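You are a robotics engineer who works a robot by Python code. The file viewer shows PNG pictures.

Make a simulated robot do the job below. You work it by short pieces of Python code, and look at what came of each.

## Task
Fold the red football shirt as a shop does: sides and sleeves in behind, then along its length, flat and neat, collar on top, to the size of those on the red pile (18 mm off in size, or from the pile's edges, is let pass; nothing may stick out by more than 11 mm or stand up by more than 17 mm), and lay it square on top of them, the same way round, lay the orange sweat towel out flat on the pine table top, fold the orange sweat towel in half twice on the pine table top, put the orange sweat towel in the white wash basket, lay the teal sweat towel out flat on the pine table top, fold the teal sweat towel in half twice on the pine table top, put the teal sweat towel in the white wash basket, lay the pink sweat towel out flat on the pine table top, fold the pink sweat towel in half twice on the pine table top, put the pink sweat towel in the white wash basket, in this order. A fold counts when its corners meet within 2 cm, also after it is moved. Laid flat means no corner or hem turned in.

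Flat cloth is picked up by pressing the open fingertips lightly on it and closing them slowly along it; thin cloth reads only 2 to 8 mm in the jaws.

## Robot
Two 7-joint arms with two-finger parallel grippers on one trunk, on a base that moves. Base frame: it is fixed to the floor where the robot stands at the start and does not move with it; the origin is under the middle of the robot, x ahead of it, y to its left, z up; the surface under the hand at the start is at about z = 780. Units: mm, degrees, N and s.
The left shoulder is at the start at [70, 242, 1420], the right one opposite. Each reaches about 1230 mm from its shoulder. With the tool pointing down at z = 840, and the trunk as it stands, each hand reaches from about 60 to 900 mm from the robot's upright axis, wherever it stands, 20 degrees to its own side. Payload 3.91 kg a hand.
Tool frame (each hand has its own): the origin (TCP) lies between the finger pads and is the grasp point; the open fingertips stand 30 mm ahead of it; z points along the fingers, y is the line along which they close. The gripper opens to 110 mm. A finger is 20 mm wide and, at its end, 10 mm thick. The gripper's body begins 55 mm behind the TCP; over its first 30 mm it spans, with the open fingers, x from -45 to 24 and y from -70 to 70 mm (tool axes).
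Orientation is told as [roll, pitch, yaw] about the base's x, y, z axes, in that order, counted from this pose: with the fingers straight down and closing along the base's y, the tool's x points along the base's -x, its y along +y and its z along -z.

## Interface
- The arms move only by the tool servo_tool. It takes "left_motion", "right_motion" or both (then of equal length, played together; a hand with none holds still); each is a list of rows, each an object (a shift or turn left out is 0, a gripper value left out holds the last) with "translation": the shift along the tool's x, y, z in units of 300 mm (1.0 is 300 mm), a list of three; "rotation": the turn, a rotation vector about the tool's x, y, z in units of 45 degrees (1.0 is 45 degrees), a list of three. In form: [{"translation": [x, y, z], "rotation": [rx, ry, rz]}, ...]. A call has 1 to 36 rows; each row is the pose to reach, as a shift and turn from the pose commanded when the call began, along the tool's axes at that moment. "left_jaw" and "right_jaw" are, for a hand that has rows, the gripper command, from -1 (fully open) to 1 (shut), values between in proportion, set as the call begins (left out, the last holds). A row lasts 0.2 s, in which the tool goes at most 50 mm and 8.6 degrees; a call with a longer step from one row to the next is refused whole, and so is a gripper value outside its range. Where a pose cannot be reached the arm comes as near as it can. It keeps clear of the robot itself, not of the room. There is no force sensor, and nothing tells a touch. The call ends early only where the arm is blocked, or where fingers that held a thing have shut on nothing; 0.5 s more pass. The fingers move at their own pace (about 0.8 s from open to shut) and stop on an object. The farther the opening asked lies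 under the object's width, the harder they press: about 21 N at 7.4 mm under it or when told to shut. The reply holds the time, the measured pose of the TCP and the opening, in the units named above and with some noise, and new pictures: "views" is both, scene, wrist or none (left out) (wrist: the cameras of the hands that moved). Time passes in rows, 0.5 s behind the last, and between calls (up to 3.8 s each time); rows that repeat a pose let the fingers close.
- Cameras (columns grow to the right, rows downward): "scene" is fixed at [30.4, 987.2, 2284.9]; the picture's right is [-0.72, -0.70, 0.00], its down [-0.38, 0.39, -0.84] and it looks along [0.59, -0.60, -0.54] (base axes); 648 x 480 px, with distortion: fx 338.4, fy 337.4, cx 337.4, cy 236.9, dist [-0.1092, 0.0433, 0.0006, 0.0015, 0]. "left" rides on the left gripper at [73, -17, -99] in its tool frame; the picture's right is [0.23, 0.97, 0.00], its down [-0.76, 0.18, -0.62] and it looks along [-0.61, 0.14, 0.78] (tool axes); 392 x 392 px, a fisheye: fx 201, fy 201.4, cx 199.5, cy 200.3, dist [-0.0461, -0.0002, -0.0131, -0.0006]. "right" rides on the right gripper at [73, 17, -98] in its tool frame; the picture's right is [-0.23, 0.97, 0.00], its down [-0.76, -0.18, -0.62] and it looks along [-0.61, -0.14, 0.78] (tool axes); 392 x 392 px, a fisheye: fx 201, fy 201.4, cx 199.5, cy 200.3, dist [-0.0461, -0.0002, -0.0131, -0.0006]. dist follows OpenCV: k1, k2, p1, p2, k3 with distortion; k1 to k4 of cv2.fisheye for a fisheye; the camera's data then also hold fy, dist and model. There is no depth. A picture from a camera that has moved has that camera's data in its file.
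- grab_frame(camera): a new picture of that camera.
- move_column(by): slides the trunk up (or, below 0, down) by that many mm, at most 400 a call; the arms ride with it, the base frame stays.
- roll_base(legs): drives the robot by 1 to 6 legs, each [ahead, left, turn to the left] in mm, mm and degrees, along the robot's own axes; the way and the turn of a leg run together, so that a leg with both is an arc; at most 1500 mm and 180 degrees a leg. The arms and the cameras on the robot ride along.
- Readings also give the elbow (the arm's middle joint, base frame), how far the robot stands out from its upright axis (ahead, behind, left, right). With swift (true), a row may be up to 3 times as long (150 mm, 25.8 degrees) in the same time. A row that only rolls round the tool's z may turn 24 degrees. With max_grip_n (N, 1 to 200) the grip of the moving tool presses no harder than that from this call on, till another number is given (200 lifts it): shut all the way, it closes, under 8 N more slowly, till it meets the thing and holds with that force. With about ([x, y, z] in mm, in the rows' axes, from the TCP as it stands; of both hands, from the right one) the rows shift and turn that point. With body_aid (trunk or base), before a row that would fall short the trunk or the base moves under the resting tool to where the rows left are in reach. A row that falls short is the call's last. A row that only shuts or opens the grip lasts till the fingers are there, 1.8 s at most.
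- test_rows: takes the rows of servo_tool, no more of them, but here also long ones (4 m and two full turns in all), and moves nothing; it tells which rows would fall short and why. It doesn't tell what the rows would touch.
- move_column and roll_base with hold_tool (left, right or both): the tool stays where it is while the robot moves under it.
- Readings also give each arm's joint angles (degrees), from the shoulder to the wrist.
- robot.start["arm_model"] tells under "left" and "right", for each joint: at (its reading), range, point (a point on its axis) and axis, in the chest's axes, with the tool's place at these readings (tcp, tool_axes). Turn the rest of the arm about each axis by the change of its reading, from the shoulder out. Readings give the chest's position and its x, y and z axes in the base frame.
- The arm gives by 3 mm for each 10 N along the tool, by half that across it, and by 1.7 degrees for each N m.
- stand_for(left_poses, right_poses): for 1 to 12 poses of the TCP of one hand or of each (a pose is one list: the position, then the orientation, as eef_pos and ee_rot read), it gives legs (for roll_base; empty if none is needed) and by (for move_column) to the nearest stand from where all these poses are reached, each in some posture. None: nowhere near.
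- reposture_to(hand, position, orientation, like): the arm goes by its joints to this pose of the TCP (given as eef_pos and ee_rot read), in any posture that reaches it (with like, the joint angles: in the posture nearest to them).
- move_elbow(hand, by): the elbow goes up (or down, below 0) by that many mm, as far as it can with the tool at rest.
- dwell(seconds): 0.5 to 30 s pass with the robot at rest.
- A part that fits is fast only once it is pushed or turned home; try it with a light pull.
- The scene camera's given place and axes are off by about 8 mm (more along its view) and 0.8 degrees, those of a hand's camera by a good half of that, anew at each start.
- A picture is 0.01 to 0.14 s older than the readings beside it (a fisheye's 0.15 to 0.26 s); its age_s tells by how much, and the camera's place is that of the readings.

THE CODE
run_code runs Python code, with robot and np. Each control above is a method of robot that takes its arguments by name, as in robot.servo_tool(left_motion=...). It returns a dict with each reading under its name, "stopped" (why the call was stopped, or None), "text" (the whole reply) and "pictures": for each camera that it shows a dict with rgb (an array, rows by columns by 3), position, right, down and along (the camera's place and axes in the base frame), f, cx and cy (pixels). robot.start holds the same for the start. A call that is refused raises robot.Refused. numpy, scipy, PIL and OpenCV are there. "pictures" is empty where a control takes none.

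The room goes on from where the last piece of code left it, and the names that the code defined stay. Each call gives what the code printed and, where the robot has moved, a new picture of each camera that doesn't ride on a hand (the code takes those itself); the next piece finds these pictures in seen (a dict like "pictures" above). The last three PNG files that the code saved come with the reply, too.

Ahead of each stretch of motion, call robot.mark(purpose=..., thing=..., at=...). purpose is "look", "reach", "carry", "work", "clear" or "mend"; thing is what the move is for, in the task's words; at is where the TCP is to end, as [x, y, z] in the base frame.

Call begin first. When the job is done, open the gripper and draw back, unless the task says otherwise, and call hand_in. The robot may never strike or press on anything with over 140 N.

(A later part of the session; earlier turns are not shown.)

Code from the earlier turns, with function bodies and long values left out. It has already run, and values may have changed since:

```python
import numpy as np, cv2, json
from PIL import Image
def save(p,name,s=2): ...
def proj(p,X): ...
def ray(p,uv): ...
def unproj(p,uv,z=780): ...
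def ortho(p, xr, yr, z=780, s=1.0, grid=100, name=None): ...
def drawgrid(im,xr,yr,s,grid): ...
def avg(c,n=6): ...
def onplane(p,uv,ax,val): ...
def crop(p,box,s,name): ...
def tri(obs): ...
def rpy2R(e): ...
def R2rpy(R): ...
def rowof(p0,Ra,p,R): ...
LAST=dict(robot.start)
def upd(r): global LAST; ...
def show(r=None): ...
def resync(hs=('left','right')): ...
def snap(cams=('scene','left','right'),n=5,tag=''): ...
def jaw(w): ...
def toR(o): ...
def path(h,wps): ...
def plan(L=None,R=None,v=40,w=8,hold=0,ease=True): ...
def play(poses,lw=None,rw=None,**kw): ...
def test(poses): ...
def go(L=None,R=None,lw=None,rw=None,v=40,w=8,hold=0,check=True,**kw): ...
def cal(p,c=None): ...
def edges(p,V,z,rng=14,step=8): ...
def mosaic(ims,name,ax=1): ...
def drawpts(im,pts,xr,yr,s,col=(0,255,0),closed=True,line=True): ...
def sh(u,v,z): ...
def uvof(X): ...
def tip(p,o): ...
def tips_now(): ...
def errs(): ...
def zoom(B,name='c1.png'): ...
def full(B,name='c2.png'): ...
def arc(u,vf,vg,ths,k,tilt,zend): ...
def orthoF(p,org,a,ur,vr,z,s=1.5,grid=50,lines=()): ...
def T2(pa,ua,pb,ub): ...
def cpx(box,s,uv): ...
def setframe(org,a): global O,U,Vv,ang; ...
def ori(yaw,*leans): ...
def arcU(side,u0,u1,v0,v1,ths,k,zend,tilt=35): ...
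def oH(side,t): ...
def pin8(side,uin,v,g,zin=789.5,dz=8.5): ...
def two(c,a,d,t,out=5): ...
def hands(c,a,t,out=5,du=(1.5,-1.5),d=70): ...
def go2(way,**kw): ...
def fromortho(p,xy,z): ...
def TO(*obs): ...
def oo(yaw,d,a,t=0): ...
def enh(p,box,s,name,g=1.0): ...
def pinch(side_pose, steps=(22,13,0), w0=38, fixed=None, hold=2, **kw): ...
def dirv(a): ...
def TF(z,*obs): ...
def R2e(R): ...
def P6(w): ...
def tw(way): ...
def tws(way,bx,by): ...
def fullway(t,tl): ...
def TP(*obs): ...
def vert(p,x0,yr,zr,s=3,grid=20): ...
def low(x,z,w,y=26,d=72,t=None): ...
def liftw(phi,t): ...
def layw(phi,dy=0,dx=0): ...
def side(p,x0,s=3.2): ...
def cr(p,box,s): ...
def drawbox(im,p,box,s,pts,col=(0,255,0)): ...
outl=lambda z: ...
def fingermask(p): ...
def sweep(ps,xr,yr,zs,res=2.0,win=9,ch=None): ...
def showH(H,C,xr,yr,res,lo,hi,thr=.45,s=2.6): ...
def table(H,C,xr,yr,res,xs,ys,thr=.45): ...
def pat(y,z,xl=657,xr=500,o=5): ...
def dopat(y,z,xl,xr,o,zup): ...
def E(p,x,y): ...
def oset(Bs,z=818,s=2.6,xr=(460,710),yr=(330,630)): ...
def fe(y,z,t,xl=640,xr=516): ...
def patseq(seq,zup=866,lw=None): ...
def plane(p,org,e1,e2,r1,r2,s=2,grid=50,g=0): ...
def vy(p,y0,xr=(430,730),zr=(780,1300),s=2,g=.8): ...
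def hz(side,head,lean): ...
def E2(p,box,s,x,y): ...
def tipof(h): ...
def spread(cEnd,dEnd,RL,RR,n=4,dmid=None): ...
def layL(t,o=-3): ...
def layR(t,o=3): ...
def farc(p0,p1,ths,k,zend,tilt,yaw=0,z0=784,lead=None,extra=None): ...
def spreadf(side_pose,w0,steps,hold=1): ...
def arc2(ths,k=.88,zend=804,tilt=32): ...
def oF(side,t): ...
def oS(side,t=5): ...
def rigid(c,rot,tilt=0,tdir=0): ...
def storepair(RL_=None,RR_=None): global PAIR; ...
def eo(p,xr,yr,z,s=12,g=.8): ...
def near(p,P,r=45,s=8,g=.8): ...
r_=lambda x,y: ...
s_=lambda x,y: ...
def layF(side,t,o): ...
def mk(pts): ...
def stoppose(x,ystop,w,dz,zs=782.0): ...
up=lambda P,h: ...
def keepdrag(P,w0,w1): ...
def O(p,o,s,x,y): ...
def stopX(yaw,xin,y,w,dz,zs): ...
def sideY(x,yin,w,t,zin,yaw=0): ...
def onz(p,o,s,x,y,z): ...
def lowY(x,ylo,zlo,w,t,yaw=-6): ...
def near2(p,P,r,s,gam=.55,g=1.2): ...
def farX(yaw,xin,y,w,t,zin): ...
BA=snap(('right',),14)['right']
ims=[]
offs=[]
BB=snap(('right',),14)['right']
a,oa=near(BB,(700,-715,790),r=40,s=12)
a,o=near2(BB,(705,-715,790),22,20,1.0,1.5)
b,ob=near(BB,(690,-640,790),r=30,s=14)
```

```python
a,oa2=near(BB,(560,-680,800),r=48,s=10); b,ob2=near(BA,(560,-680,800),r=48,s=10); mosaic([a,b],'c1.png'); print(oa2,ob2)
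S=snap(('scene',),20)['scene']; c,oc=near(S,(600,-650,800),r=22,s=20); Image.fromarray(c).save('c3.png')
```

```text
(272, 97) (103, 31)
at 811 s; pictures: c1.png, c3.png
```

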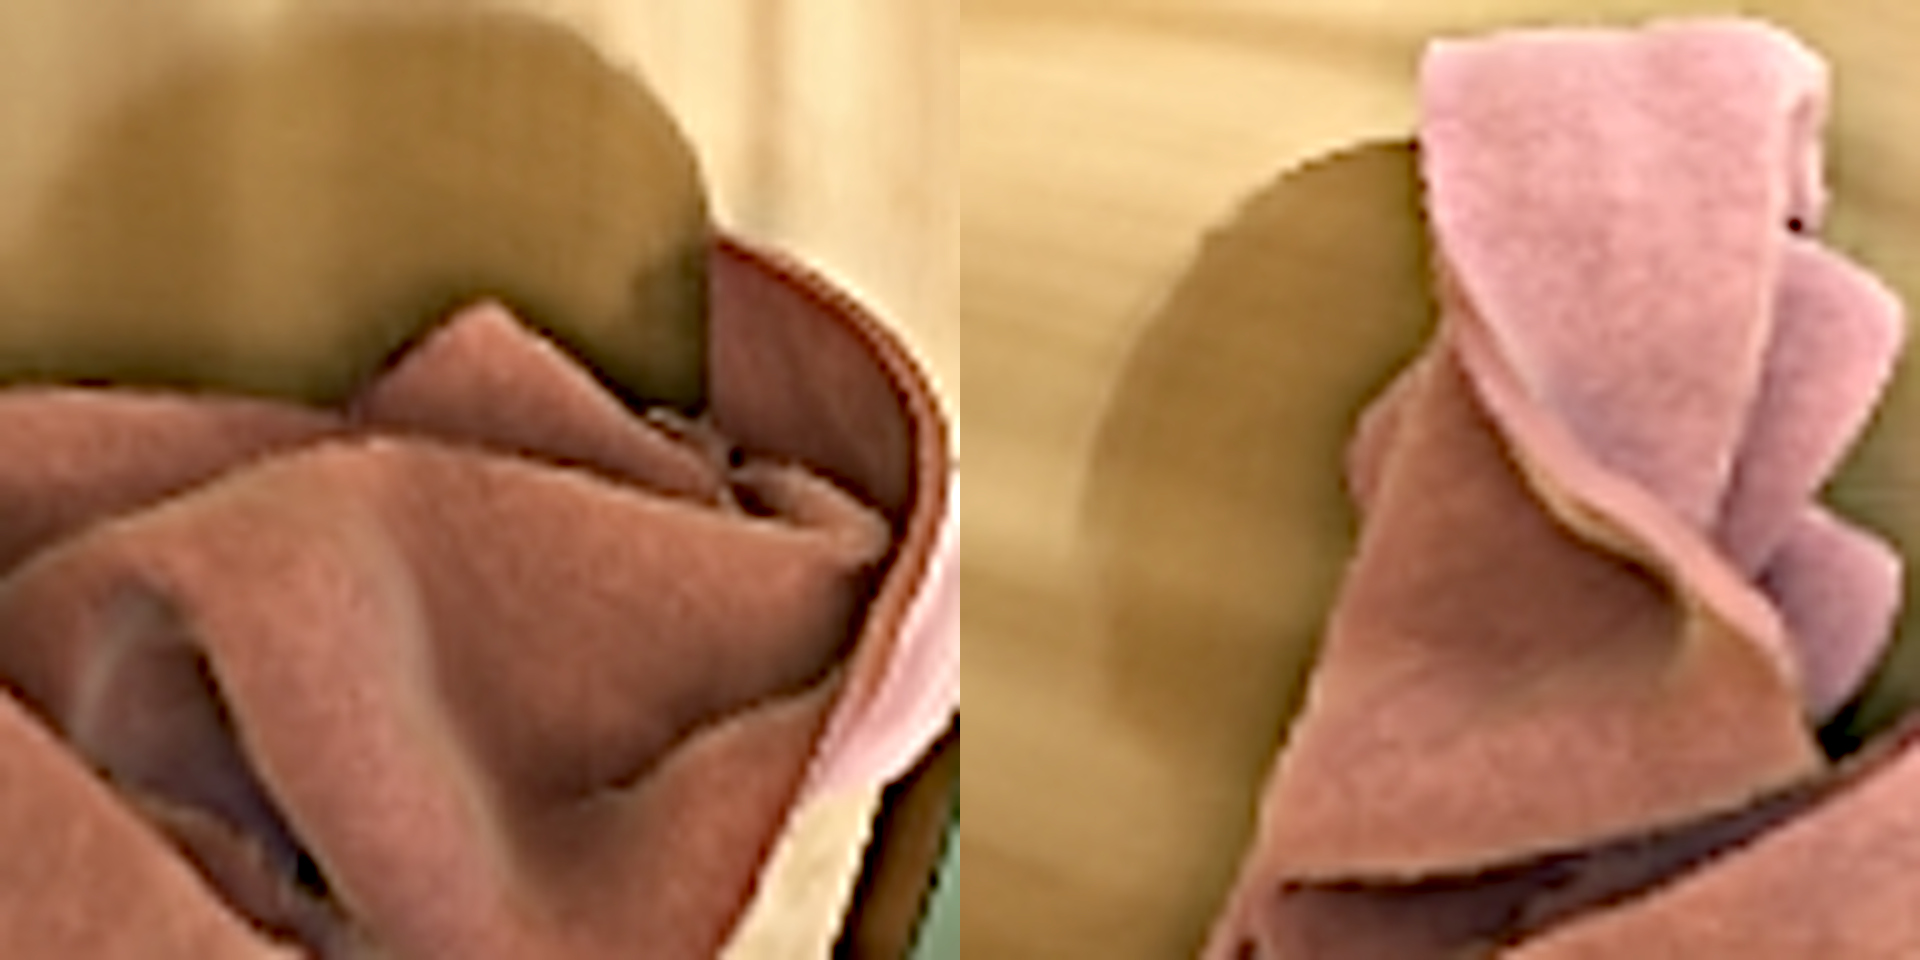

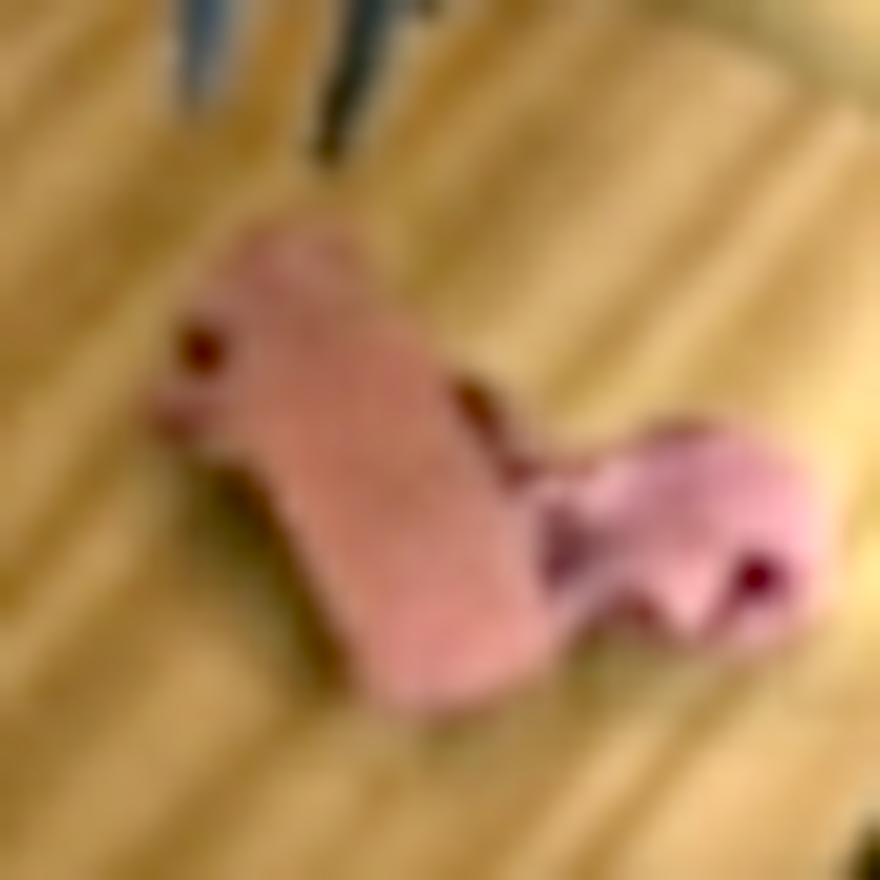

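```python
C,e=TP(O(BB,oa2,10,714,232),O(BA,ob2,10,1428-960,45)); print('corner',C,e)
def curve_tri(pA,oA,sA,ptsA,pB,oB,sB,ptsB):
    ptsB=np.array(ptsB,float); t=np.linspace(0,len(ptsB)-1,60); fine=np.c_[np.interp(t,np.arange(len(ptsB)),ptsB[:,0]),np.interp(t,np.arange(len(ptsB)),ptsB[:,1])]
    for q in ptsA:
        rs=[TP(O(pA,oA,sA,*q),O(pB,oB,sB,*f)) for f in fine]; i=int(np.argmin([r[1] for r in rs])); print(q,fine[i].round(),rs[i])
print('arched edge')
curve_tri(BA,ob2,10,[(465,130),(480,240),(520,350),(600,470),(720,540)],BB,oa2,10,[(714,232),(800,270),(880,340),(930,420),(925,520),(890,610),(830,750),(780,860)])
print('low edge')
curve_tri(BA,ob2,10,[(560,35),(680,30),(780,20)],BB,oa2,10,[(712,232),(712,330),(712,420),(735,460)])
```

```text
corner [ 503.  -713.8  777.2] 2.9
arched edge
(465, 130) [925. 512.] (array([ 514.3, -695.5,  836.2]), np.float64(0.0))
(480, 240) [884. 624.] (array([ 526.7, -685. ,  844.3]), np.float64(0.1))
(520, 350) [834. 741.] (array([ 537. , -673.6,  850.2]), np.float64(0.1))
(600, 470) [780. 860.] (array([ 545.3, -659.9,  853.9]), np.float64(0.7))
(720, 540) [780. 860.] (array([ 544.2, -650.9,  849.4]), np.float64(5.7))
low edge
(560, 35) [712. 232.] (array([ 494.4, -708.2,  763.6]), np.float64(1.5))
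(680, 30) [712. 252.] (array([ 483.8, -698.2,  748.4]), np.float64(0.1))
(780, 20) [712. 307.] (array([ 475.3, -686.5,  740.3]), np.float64(0.0))
at 811 s; pictures: none, as the robot has not moved
```

```python
def UZ(p,o,s,x,y,z): return unproj(cal(p),(np.array([x+o[0]*s,y+o[1]*s],float)+.5)/s-.5,z)[0]
for q in [(712,232),(712,330),(712,420)]: print(q,UZ(BB,oa2,10,*q,782).round(1),UZ(BB,oa2,10,*q,790).round(1))
print('arch');
for q in [(760,250),(800,270),(880,340),(930,420)]:
    print(q,[onplane(cal(BB),(np.array([q[0]+oa2[0]*10,q[1]+oa2[1]*10],float)+.5)/10-.5,1,yy)[0].round(0) for yy in (-712,-706,-700)])
print('A silhouette',[UZ(BA,ob2,10,468,45,z).round(0) for z in (790,805,820)],[UZ(BA,ob2,10,780,20,z).round(0) for z in (790,805,820)])
print('wall',unproj(cal(BA),np.array([[50,320],[55,430],[62,220]])/2.2,780).round(0))
```

```text
(712, 232) [ 512.6 -710.9  782. ] [ 519.4 -713.1  790. ]
(712, 330) [ 510.5 -696.5  782. ] [ 517.3 -699.2  790. ]
(712, 420) [ 508. -683.  782.] [ 514.9 -686.2  790. ]
arch
(760, 250) [array([ 511., -712.,  792.]), array([ 492., -706.,  770.]), array([ 473., -700.,  749.])]
(800, 270) [array([ 509., -712.,  798.]), array([ 489., -706.,  778.]), array([ 470., -700.,  757.])]
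(880, 340) [array([ 515., -712.,  823.]), array([ 497., -706.,  805.]), array([ 478., -700.,  787.])]
(930, 420) [array([ 530., -712.,  848.]), array([ 513., -706.,  833.]), array([ 496., -700.,  817.])]
A silhouette [array([ 500., -715.,  790.]), array([ 501., -710.,  805.]), array([ 502., -706.,  820.])] [array([ 482., -678.,  790.]), array([ 484., -675.,  805.]), array([ 486., -672.,  820.])]
wall [[ 766. -935.  780.]
 [ 921. -938.  780.]
 [ 657. -932.  780.]]
at 811 s; pictures: none, as the robot has not moved
```

```python
robot.mark(purpose='reach',thing='pink sweat towel, corner',at=[510,-702,815])
Rp=ori(90)
go(R=[tip((590,-712,885),Rp),tip((512,-706,866),Rp)],rw=48,v=35)
BC=snap(('right',),8)['right']
Image.fromarray(cv2.resize(BC['rgb'],None,fx=2.4,fy=2.4,interpolation=cv2.INTER_CUBIC)).save('c2.png')
Image.fromarray(plane(BC,[0,-704,0],[1,0,0],[0,0,1],(460,580),(770,870),8,grid=10,g=.8)).save('c3.png'); show()
```

```text
left [601.6, 179.3, 1012.7] [-0.1, -24.8, -90.0] w 50.2 cmd [ 601.3  181.6 1012.2] [ -0.1 -24.9 -90. ] elb [371.0, 705.0, 1245.0] q [65.4, 65.8, -83.8, 132.7, 81.9, -62.0, -25.8]
right [512.1, -707.6, 894.3] [0.1, -0.2, 90.1] w 48.1 cmd [ 512. -706.  896.] [ 0.  0. 90.] elb [101.0, -798.0, 1367.0] q [57.7, 98.2, -92.3, 113.1, 79.6, -56.6, -72.2]
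t 812.9 stopped None base [68.0, -12.7, 0.1] chest [74.0, -17.7, 1346.3]
at 813 s; pictures: scene, c2.png, c3.png
```

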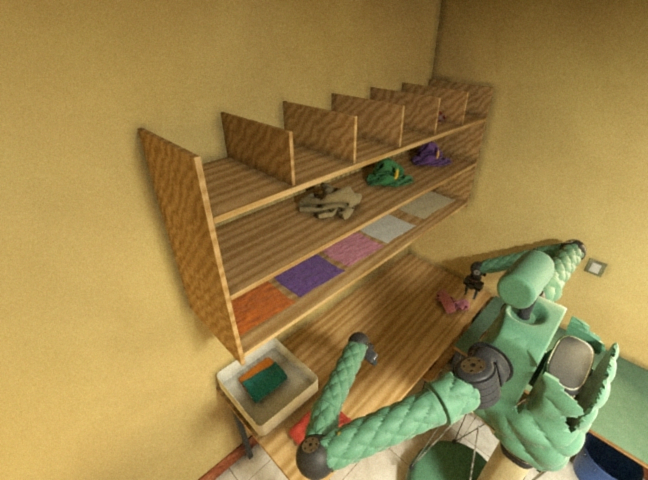

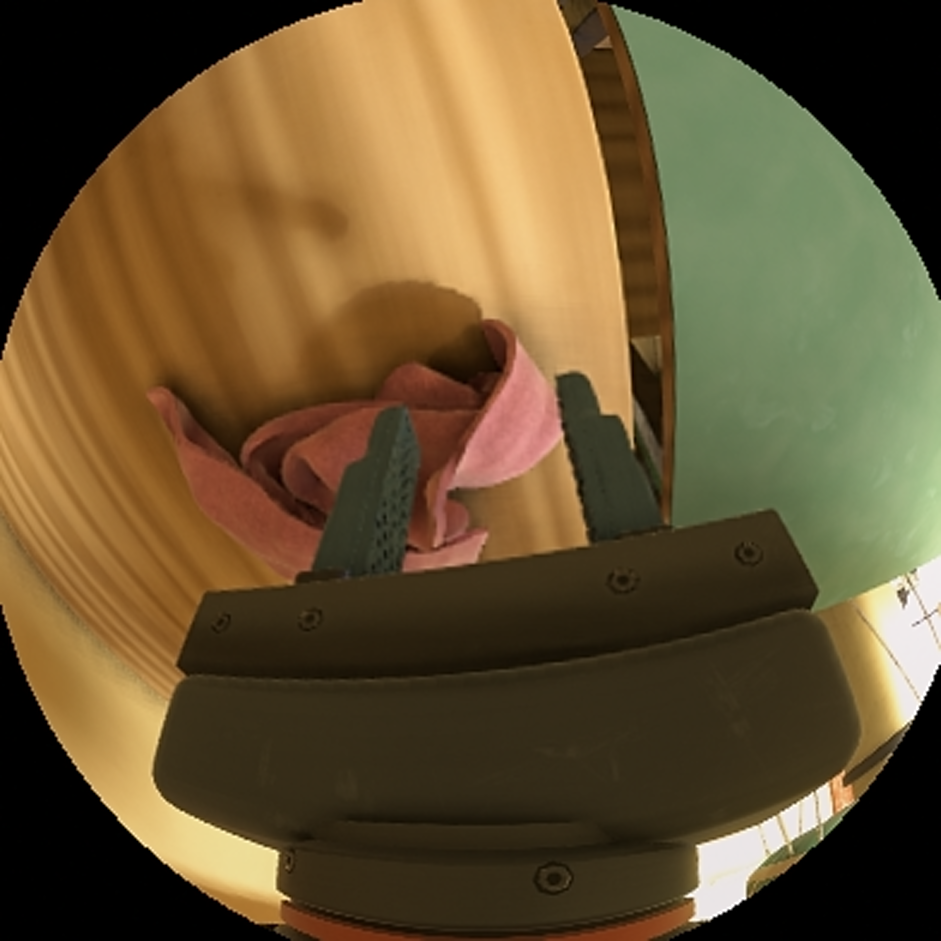

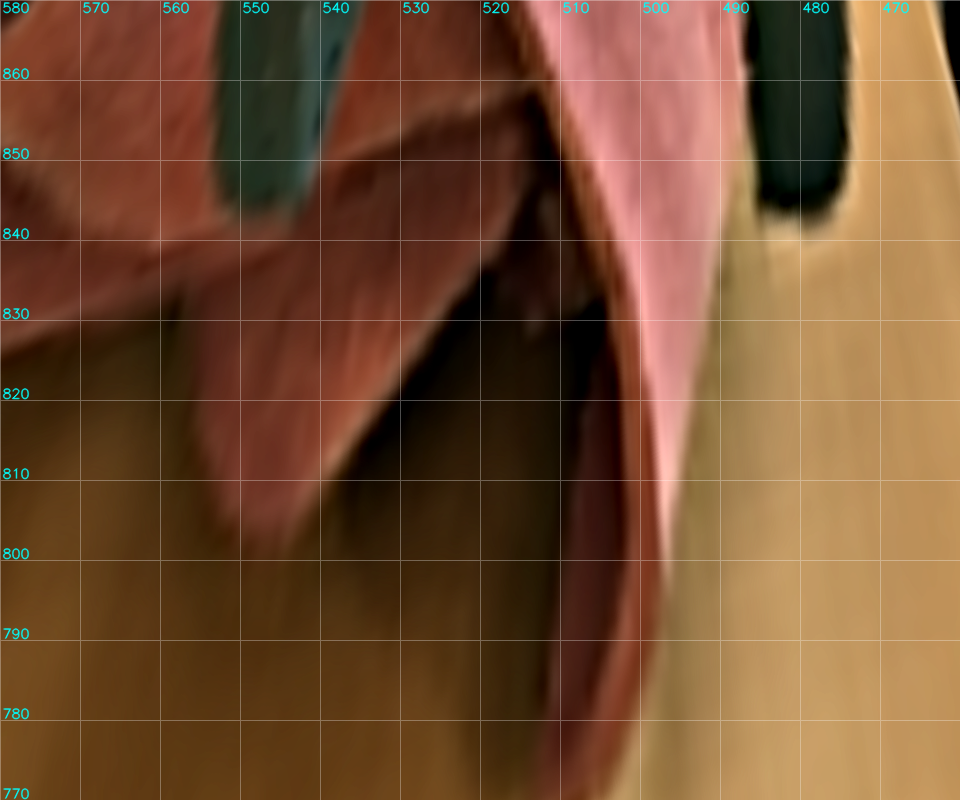

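```python
go(R=[tip((507,-703,820),Rp),tip((506,-702,786),Rp)],v=20)
go(R=[tip((506,-702,786),Rp)],rw=0,hold=1,check=False)
show()
if 1.5<LAST['right_width']<12:
    robot.mark(purpose='carry',thing='pink sweat towel, lift by a corner',at=[580,-155,1290])
    go(R=[tip((515,-690,850),Rp),tip((560,-560,960),ori(80,(-95,12))),tip((600,-330,1110),ori(62,(-95,32))),tip((585,-140,1265),ori(50,(-95,52)))],
       L=[tip((600,165,990),ori(-90,(90,30))),tip((595,158,992),ori(-90,(90,40))),tip((585,145,996),ori(-90,(90,52))),tip((575,130,1000),ori(-90,(90,65)))],v=40,w=8)
    show()
    B=snap(('left','scene'),8); full(B,'c2.png')
    Image.fromarray(vy(B['left'],-140,xr=(430,750),zr=(770,1310),s=2)).save('c3.png')
```

```text
left [601.2, 179.4, 1012.9] [0.0, -24.8, -90.0] w 50.2 cmd [ 601.3  181.6 1012.2] [ -0.1 -24.9 -90. ] elb [371.0, 705.0, 1245.0] q [65.5, 65.8, -83.8, 132.8, 81.9, -62.0, -25.7]
right [506.4, -704.0, 814.5] [0.1, -0.1, 90.0] w 3.2 cmd [ 506. -702.  816.] [ 0.  0. 90.] elb [139.0, -799.9, 1340.0] q [52.8, 93.2, -95.4, 108.7, 75.9, -49.2, -69.5]
t 815.5 stopped None base [68.0, -12.7, -0.0] chest [74.1, -17.6, 1346.3]
left [575.9, 154.9, 1012.6] [0.0, -64.8, -90.1] w 50.2 cmd [ 575.   157.2 1012.7] [ -0. -65. -90.] elb [293.0, 728.0, 1212.0] q [46.2, 71.4, -74.5, 129.9, 122.7, -32.0, -70.3]
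right [583.8, -166.5, 1282.3] [36.2, -40.3, 36.6] w 3.0 cmd [ 582.9 -163.6 1283.5] [ 36.3 -40.2  36.3] elb [343.0, -758.0, 1320.0] q [79.2, 71.1, -69.8, 139.3, 112.8, -49.7, 12.3]
t 820.6 stopped None base [68.0, -12.7, 0.1] chest [75.4, -15.0, 1346.1]
at 821 s; pictures: scene, c2.png, c3.png
```

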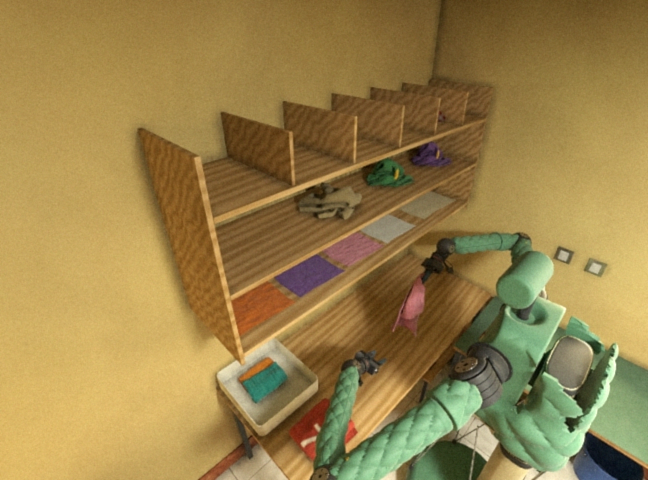

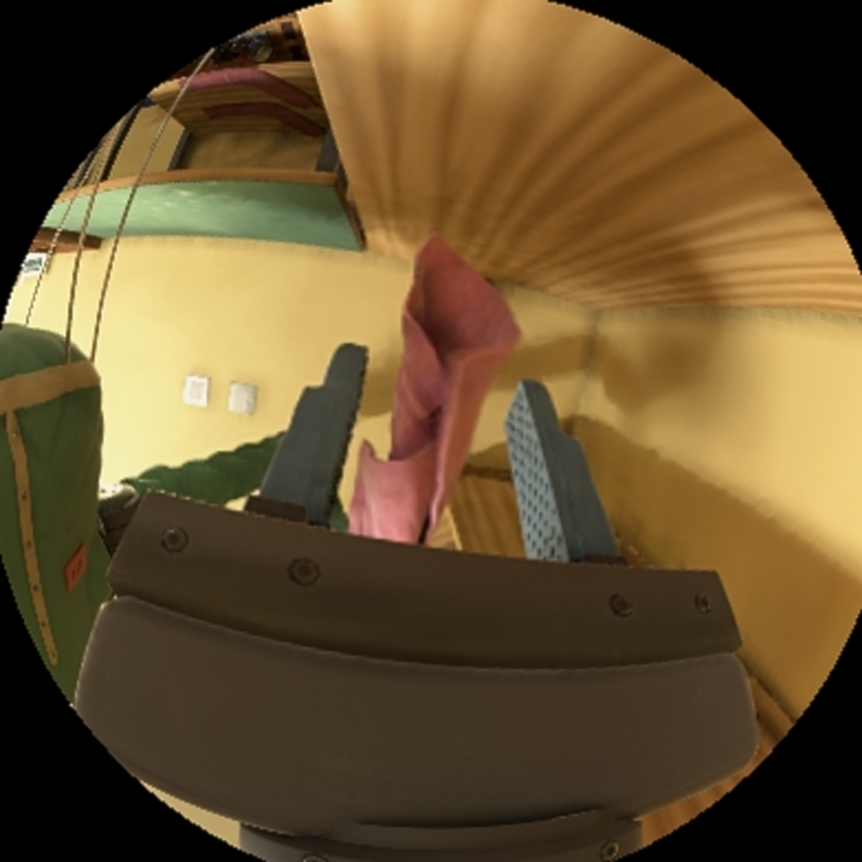

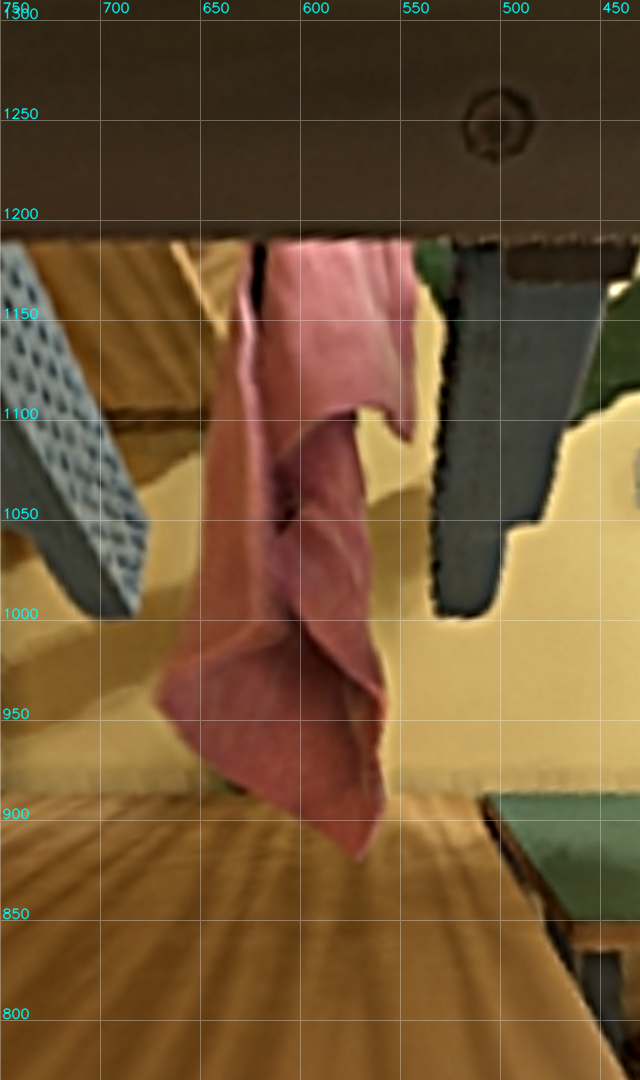

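```python
B=snap(('left','scene','right'),12); full(B,'c2.png')
s,os_=near(B['scene'],(590,-130,1070),r=38,s=13); Image.fromarray(s).save('c1.png'); print(os_)
l,ol=near(B['left'],(600,-140,1020),r=80,s=7); Image.fromarray(l).save('c3.png'); print(ol)
```

```text
(373, 276)
(117, 92)
at 825 s; pictures: c2.png, c1.png, c3.png
```

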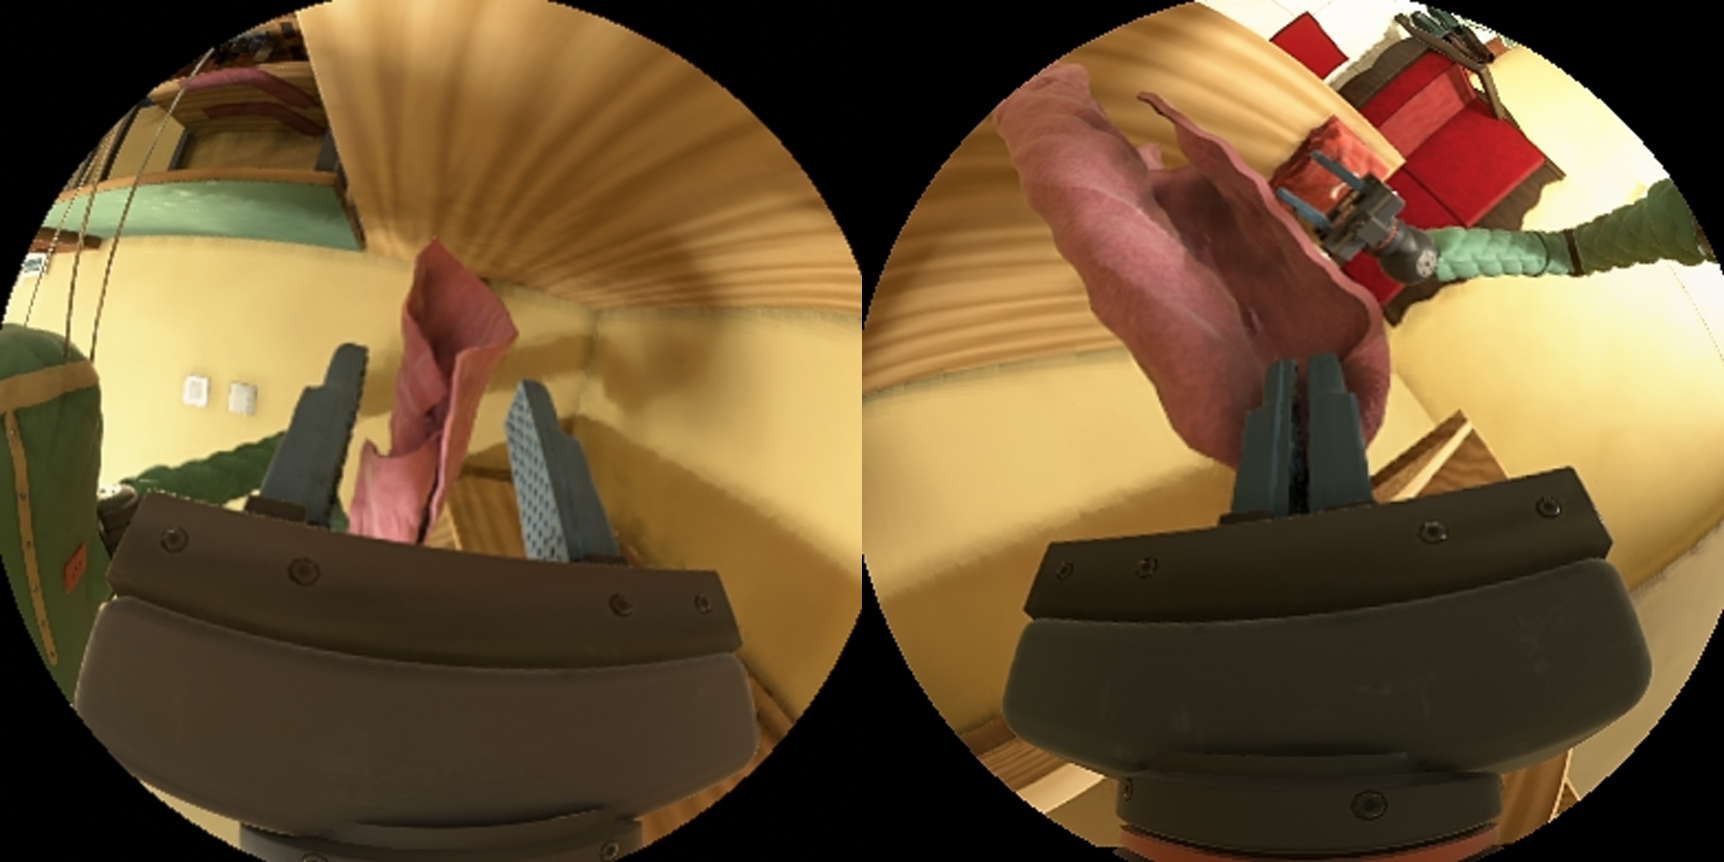

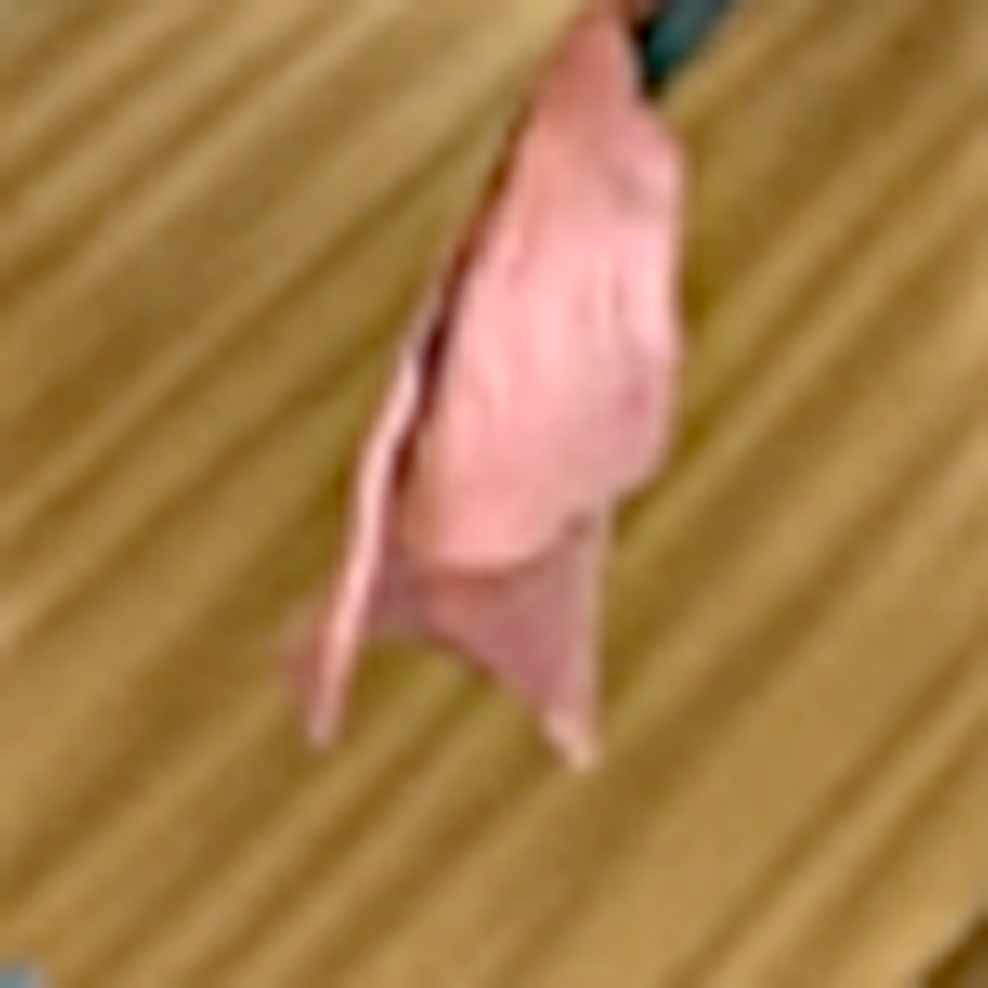

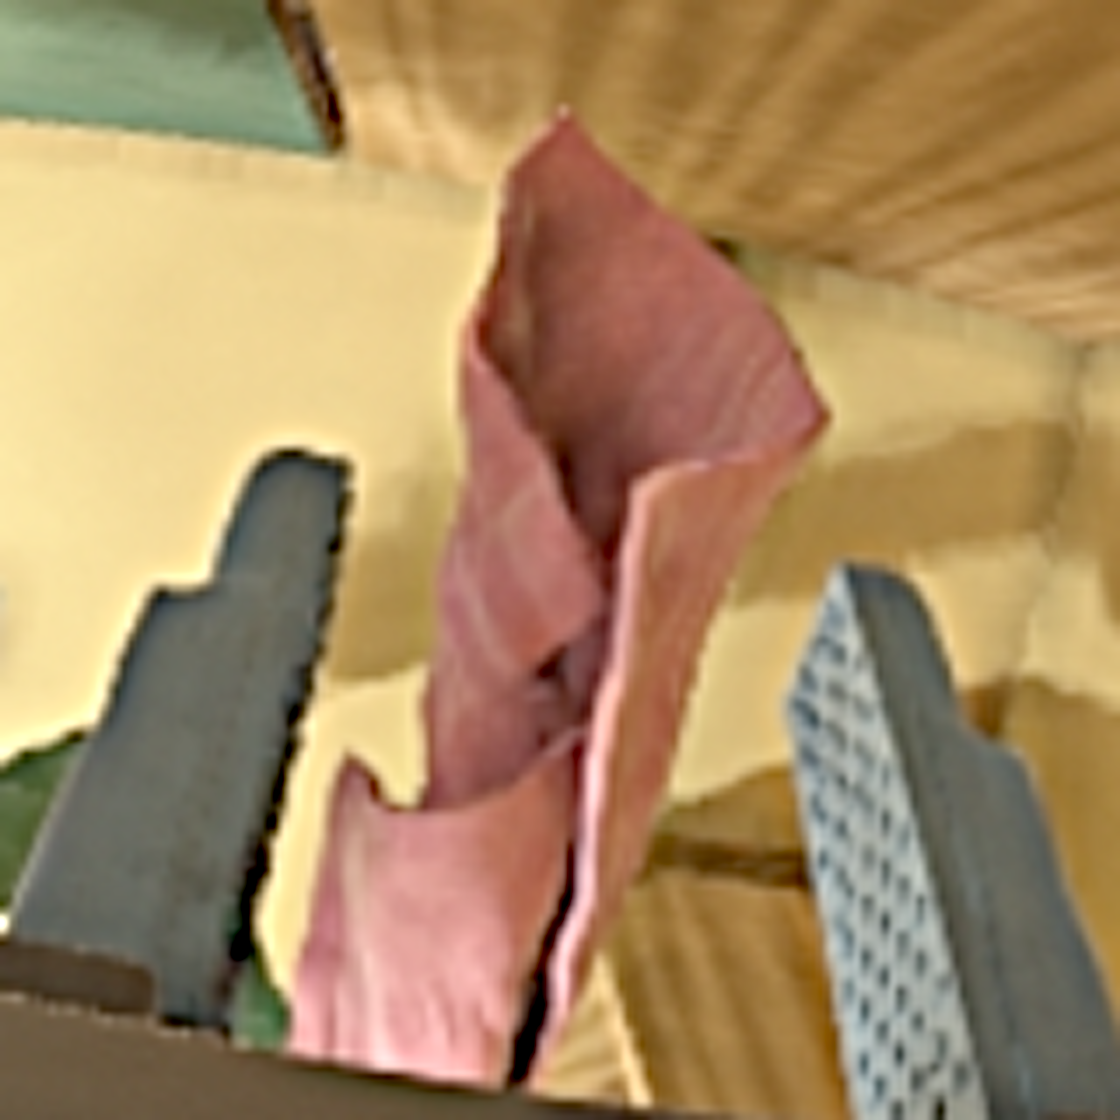

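```python
import inspect
print(TP(O(B['left'],ol,7,635,480),O(B['scene'],os_,13,320,740)))
print(TP(O(B['left'],ol,7,565,112),O(B['scene'],os_,13,582,768)))
show()
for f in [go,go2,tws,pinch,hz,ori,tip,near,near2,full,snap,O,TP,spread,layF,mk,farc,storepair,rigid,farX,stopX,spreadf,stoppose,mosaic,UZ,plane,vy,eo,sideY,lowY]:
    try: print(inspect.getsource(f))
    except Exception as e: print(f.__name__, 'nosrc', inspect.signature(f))
```

```text
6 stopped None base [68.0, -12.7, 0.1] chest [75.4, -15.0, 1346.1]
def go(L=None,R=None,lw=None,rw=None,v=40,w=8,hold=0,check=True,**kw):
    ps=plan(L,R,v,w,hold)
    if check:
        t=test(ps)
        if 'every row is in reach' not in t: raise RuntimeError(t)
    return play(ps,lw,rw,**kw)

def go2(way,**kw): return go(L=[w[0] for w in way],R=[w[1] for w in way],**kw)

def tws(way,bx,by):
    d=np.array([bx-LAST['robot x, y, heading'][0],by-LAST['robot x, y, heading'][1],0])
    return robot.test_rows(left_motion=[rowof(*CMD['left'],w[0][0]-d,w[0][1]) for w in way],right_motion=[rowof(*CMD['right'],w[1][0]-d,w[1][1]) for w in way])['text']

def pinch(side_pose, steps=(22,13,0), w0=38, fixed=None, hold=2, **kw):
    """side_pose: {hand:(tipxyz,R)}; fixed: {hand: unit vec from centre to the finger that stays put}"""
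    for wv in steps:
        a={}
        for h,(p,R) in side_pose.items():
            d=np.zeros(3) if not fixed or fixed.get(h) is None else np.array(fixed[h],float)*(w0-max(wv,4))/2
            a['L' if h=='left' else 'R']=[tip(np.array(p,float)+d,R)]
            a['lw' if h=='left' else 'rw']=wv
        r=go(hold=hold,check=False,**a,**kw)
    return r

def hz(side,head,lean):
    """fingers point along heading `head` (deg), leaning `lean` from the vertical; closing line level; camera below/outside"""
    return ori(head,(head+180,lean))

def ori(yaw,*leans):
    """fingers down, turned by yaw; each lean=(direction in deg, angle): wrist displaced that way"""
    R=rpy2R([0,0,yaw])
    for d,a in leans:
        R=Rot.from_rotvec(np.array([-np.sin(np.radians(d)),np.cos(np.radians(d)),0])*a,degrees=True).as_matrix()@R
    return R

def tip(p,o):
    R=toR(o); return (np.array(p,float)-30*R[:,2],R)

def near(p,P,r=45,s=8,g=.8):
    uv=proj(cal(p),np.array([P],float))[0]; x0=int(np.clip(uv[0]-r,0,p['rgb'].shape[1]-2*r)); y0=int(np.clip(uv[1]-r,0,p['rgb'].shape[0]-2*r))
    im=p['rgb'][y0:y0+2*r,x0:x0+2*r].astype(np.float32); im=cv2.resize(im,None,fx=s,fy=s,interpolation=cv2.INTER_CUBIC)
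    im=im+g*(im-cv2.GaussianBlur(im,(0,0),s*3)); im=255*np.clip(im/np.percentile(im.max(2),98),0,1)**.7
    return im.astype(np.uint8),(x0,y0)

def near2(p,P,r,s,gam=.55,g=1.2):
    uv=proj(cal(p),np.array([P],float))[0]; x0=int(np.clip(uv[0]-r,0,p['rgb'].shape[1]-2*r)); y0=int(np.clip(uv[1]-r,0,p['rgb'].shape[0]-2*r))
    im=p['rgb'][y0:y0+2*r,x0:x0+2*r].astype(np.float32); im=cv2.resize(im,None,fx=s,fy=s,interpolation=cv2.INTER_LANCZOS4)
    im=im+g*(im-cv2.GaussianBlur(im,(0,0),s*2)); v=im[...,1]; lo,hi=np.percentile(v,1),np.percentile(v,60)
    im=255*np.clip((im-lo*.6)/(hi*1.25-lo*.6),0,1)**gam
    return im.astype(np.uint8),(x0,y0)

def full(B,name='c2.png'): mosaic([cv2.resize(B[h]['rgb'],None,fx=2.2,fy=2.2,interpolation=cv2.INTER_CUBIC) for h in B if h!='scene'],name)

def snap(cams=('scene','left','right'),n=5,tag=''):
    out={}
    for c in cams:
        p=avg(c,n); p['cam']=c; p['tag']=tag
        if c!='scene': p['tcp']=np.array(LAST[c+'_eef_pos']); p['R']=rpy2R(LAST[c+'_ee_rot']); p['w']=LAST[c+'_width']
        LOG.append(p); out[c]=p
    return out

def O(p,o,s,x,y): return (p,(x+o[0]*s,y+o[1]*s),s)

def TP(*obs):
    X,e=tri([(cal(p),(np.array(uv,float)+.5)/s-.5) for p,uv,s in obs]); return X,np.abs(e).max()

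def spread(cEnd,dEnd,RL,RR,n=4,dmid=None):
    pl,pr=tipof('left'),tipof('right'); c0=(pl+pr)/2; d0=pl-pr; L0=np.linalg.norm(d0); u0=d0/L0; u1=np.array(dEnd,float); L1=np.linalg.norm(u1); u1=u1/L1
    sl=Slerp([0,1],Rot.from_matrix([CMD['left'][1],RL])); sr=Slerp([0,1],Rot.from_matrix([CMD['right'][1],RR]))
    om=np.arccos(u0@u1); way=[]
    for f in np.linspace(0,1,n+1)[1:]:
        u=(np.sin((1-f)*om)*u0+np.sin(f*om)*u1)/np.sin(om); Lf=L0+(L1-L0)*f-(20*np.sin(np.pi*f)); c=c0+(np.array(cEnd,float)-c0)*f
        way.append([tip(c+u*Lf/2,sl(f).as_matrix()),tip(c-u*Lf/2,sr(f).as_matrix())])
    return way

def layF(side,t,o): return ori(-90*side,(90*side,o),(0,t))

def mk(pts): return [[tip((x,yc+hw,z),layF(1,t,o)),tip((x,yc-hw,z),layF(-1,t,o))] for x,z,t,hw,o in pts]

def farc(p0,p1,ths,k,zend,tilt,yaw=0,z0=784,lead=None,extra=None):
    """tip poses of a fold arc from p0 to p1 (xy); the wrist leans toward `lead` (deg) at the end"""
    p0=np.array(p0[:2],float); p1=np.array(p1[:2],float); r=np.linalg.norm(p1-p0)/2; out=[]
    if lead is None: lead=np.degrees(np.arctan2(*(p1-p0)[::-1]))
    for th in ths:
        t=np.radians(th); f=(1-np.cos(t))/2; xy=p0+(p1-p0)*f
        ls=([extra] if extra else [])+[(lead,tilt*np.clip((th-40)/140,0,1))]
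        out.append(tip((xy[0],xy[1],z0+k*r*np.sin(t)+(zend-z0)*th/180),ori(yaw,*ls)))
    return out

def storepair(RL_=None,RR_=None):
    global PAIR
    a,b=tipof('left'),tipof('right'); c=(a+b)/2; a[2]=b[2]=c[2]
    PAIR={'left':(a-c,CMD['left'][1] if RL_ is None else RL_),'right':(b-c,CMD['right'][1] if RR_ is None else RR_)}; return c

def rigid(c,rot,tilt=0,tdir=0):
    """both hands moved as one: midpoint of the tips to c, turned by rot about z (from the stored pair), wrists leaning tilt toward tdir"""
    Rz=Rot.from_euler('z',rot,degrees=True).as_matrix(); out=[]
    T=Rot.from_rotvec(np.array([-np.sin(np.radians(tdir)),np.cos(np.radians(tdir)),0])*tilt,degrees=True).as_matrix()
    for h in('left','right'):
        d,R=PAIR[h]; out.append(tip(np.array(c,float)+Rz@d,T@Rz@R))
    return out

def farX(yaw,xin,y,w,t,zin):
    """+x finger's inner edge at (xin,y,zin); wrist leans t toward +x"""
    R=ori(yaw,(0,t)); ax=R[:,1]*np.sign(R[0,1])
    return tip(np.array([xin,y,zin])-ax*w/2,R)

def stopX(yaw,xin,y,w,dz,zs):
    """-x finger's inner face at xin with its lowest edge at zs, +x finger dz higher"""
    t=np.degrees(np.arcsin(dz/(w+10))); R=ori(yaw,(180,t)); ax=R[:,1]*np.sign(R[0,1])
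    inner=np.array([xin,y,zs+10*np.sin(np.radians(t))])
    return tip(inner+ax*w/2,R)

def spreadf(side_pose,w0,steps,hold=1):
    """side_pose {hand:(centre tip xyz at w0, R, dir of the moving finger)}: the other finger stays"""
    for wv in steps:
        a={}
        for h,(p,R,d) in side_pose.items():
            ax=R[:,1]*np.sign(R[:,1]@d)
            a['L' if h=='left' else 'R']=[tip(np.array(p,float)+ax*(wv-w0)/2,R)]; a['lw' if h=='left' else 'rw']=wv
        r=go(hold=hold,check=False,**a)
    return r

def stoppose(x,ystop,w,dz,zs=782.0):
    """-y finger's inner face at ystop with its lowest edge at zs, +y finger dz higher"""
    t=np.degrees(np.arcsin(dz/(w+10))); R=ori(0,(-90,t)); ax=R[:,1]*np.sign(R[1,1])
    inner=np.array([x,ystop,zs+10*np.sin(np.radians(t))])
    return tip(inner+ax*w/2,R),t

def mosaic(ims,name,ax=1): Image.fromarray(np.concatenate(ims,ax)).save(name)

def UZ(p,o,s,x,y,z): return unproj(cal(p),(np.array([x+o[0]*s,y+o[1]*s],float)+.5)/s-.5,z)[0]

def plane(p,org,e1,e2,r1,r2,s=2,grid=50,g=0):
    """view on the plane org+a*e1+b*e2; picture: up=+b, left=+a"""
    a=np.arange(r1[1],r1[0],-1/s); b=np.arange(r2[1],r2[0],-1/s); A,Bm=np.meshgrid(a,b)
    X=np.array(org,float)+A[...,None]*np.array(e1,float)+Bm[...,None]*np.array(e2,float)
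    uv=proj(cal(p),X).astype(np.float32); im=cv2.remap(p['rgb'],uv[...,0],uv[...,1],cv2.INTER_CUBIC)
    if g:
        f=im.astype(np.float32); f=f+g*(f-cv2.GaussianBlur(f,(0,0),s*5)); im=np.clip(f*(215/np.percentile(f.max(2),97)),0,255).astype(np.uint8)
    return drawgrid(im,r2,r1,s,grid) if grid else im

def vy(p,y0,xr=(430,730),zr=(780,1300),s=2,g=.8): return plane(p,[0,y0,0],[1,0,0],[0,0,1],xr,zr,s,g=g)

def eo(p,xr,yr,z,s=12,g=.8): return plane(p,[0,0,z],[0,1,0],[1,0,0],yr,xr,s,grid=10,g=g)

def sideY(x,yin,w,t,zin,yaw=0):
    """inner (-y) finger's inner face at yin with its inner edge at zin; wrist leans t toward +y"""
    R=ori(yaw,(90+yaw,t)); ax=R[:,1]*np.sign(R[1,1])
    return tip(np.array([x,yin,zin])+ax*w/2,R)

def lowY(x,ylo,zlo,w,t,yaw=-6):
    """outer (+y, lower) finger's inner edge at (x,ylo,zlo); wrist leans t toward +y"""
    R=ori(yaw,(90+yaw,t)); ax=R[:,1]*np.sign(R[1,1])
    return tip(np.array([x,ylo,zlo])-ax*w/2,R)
at 825 s; pictures: none, as the robot has not moved
```

```python
print(TP(O(B['left'],ol,7,635,480),O(B['scene'],os_,13,320,740)))
print(TP(O(B['left'],ol,7,565,112),O(B['scene'],os_,13,582,768)))
show()
B=snap(('scene','left','right'),6)
full(B,'c1.png')
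a,ol=near(B['left'],(585,-130,1010),r=65,s=7); Image.fromarray(a).save('c2.png')
b,os_=near(B['scene'],(585,-130,1050),r=42,s=11); Image.fromarray(b).save('c3.png'); print(ol,os_)
```

```text
(array([604.2, -49.1, 990.7]), np.float64(0.6))
(array([ 573.1, -210.7,  867.7]), np.float64(0.3))
left [575.9, 154.9, 1012.6] [0.0, -64.8, -90.1] w 50.2 cmd [ 575.   157.2 1012.7] [ -0. -65. -90.] elb [293.0, 728.0, 1212.0] q [46.2, 71.4, -74.5, 129.9, 122.7, -32.0, -70.3]
right [583.8, -166.5, 1282.3] [36.2, -40.3, 36.6] w 3.0 cmd [ 582.9 -163.6 1283.5] [ 36.3 -40.2  36.3] elb [343.0, -758.0, 1320.0] q [79.2, 71.1, -69.8, 139.3, 112.8, -49.7, 12.3]
t 820.6 stopped None base [68.0, -12.7, 0.1] chest [75.4, -15.0, 1346.1]
(126, 101) (369, 275)
at 827 s; pictures: c1.png, c2.png, c3.png
```

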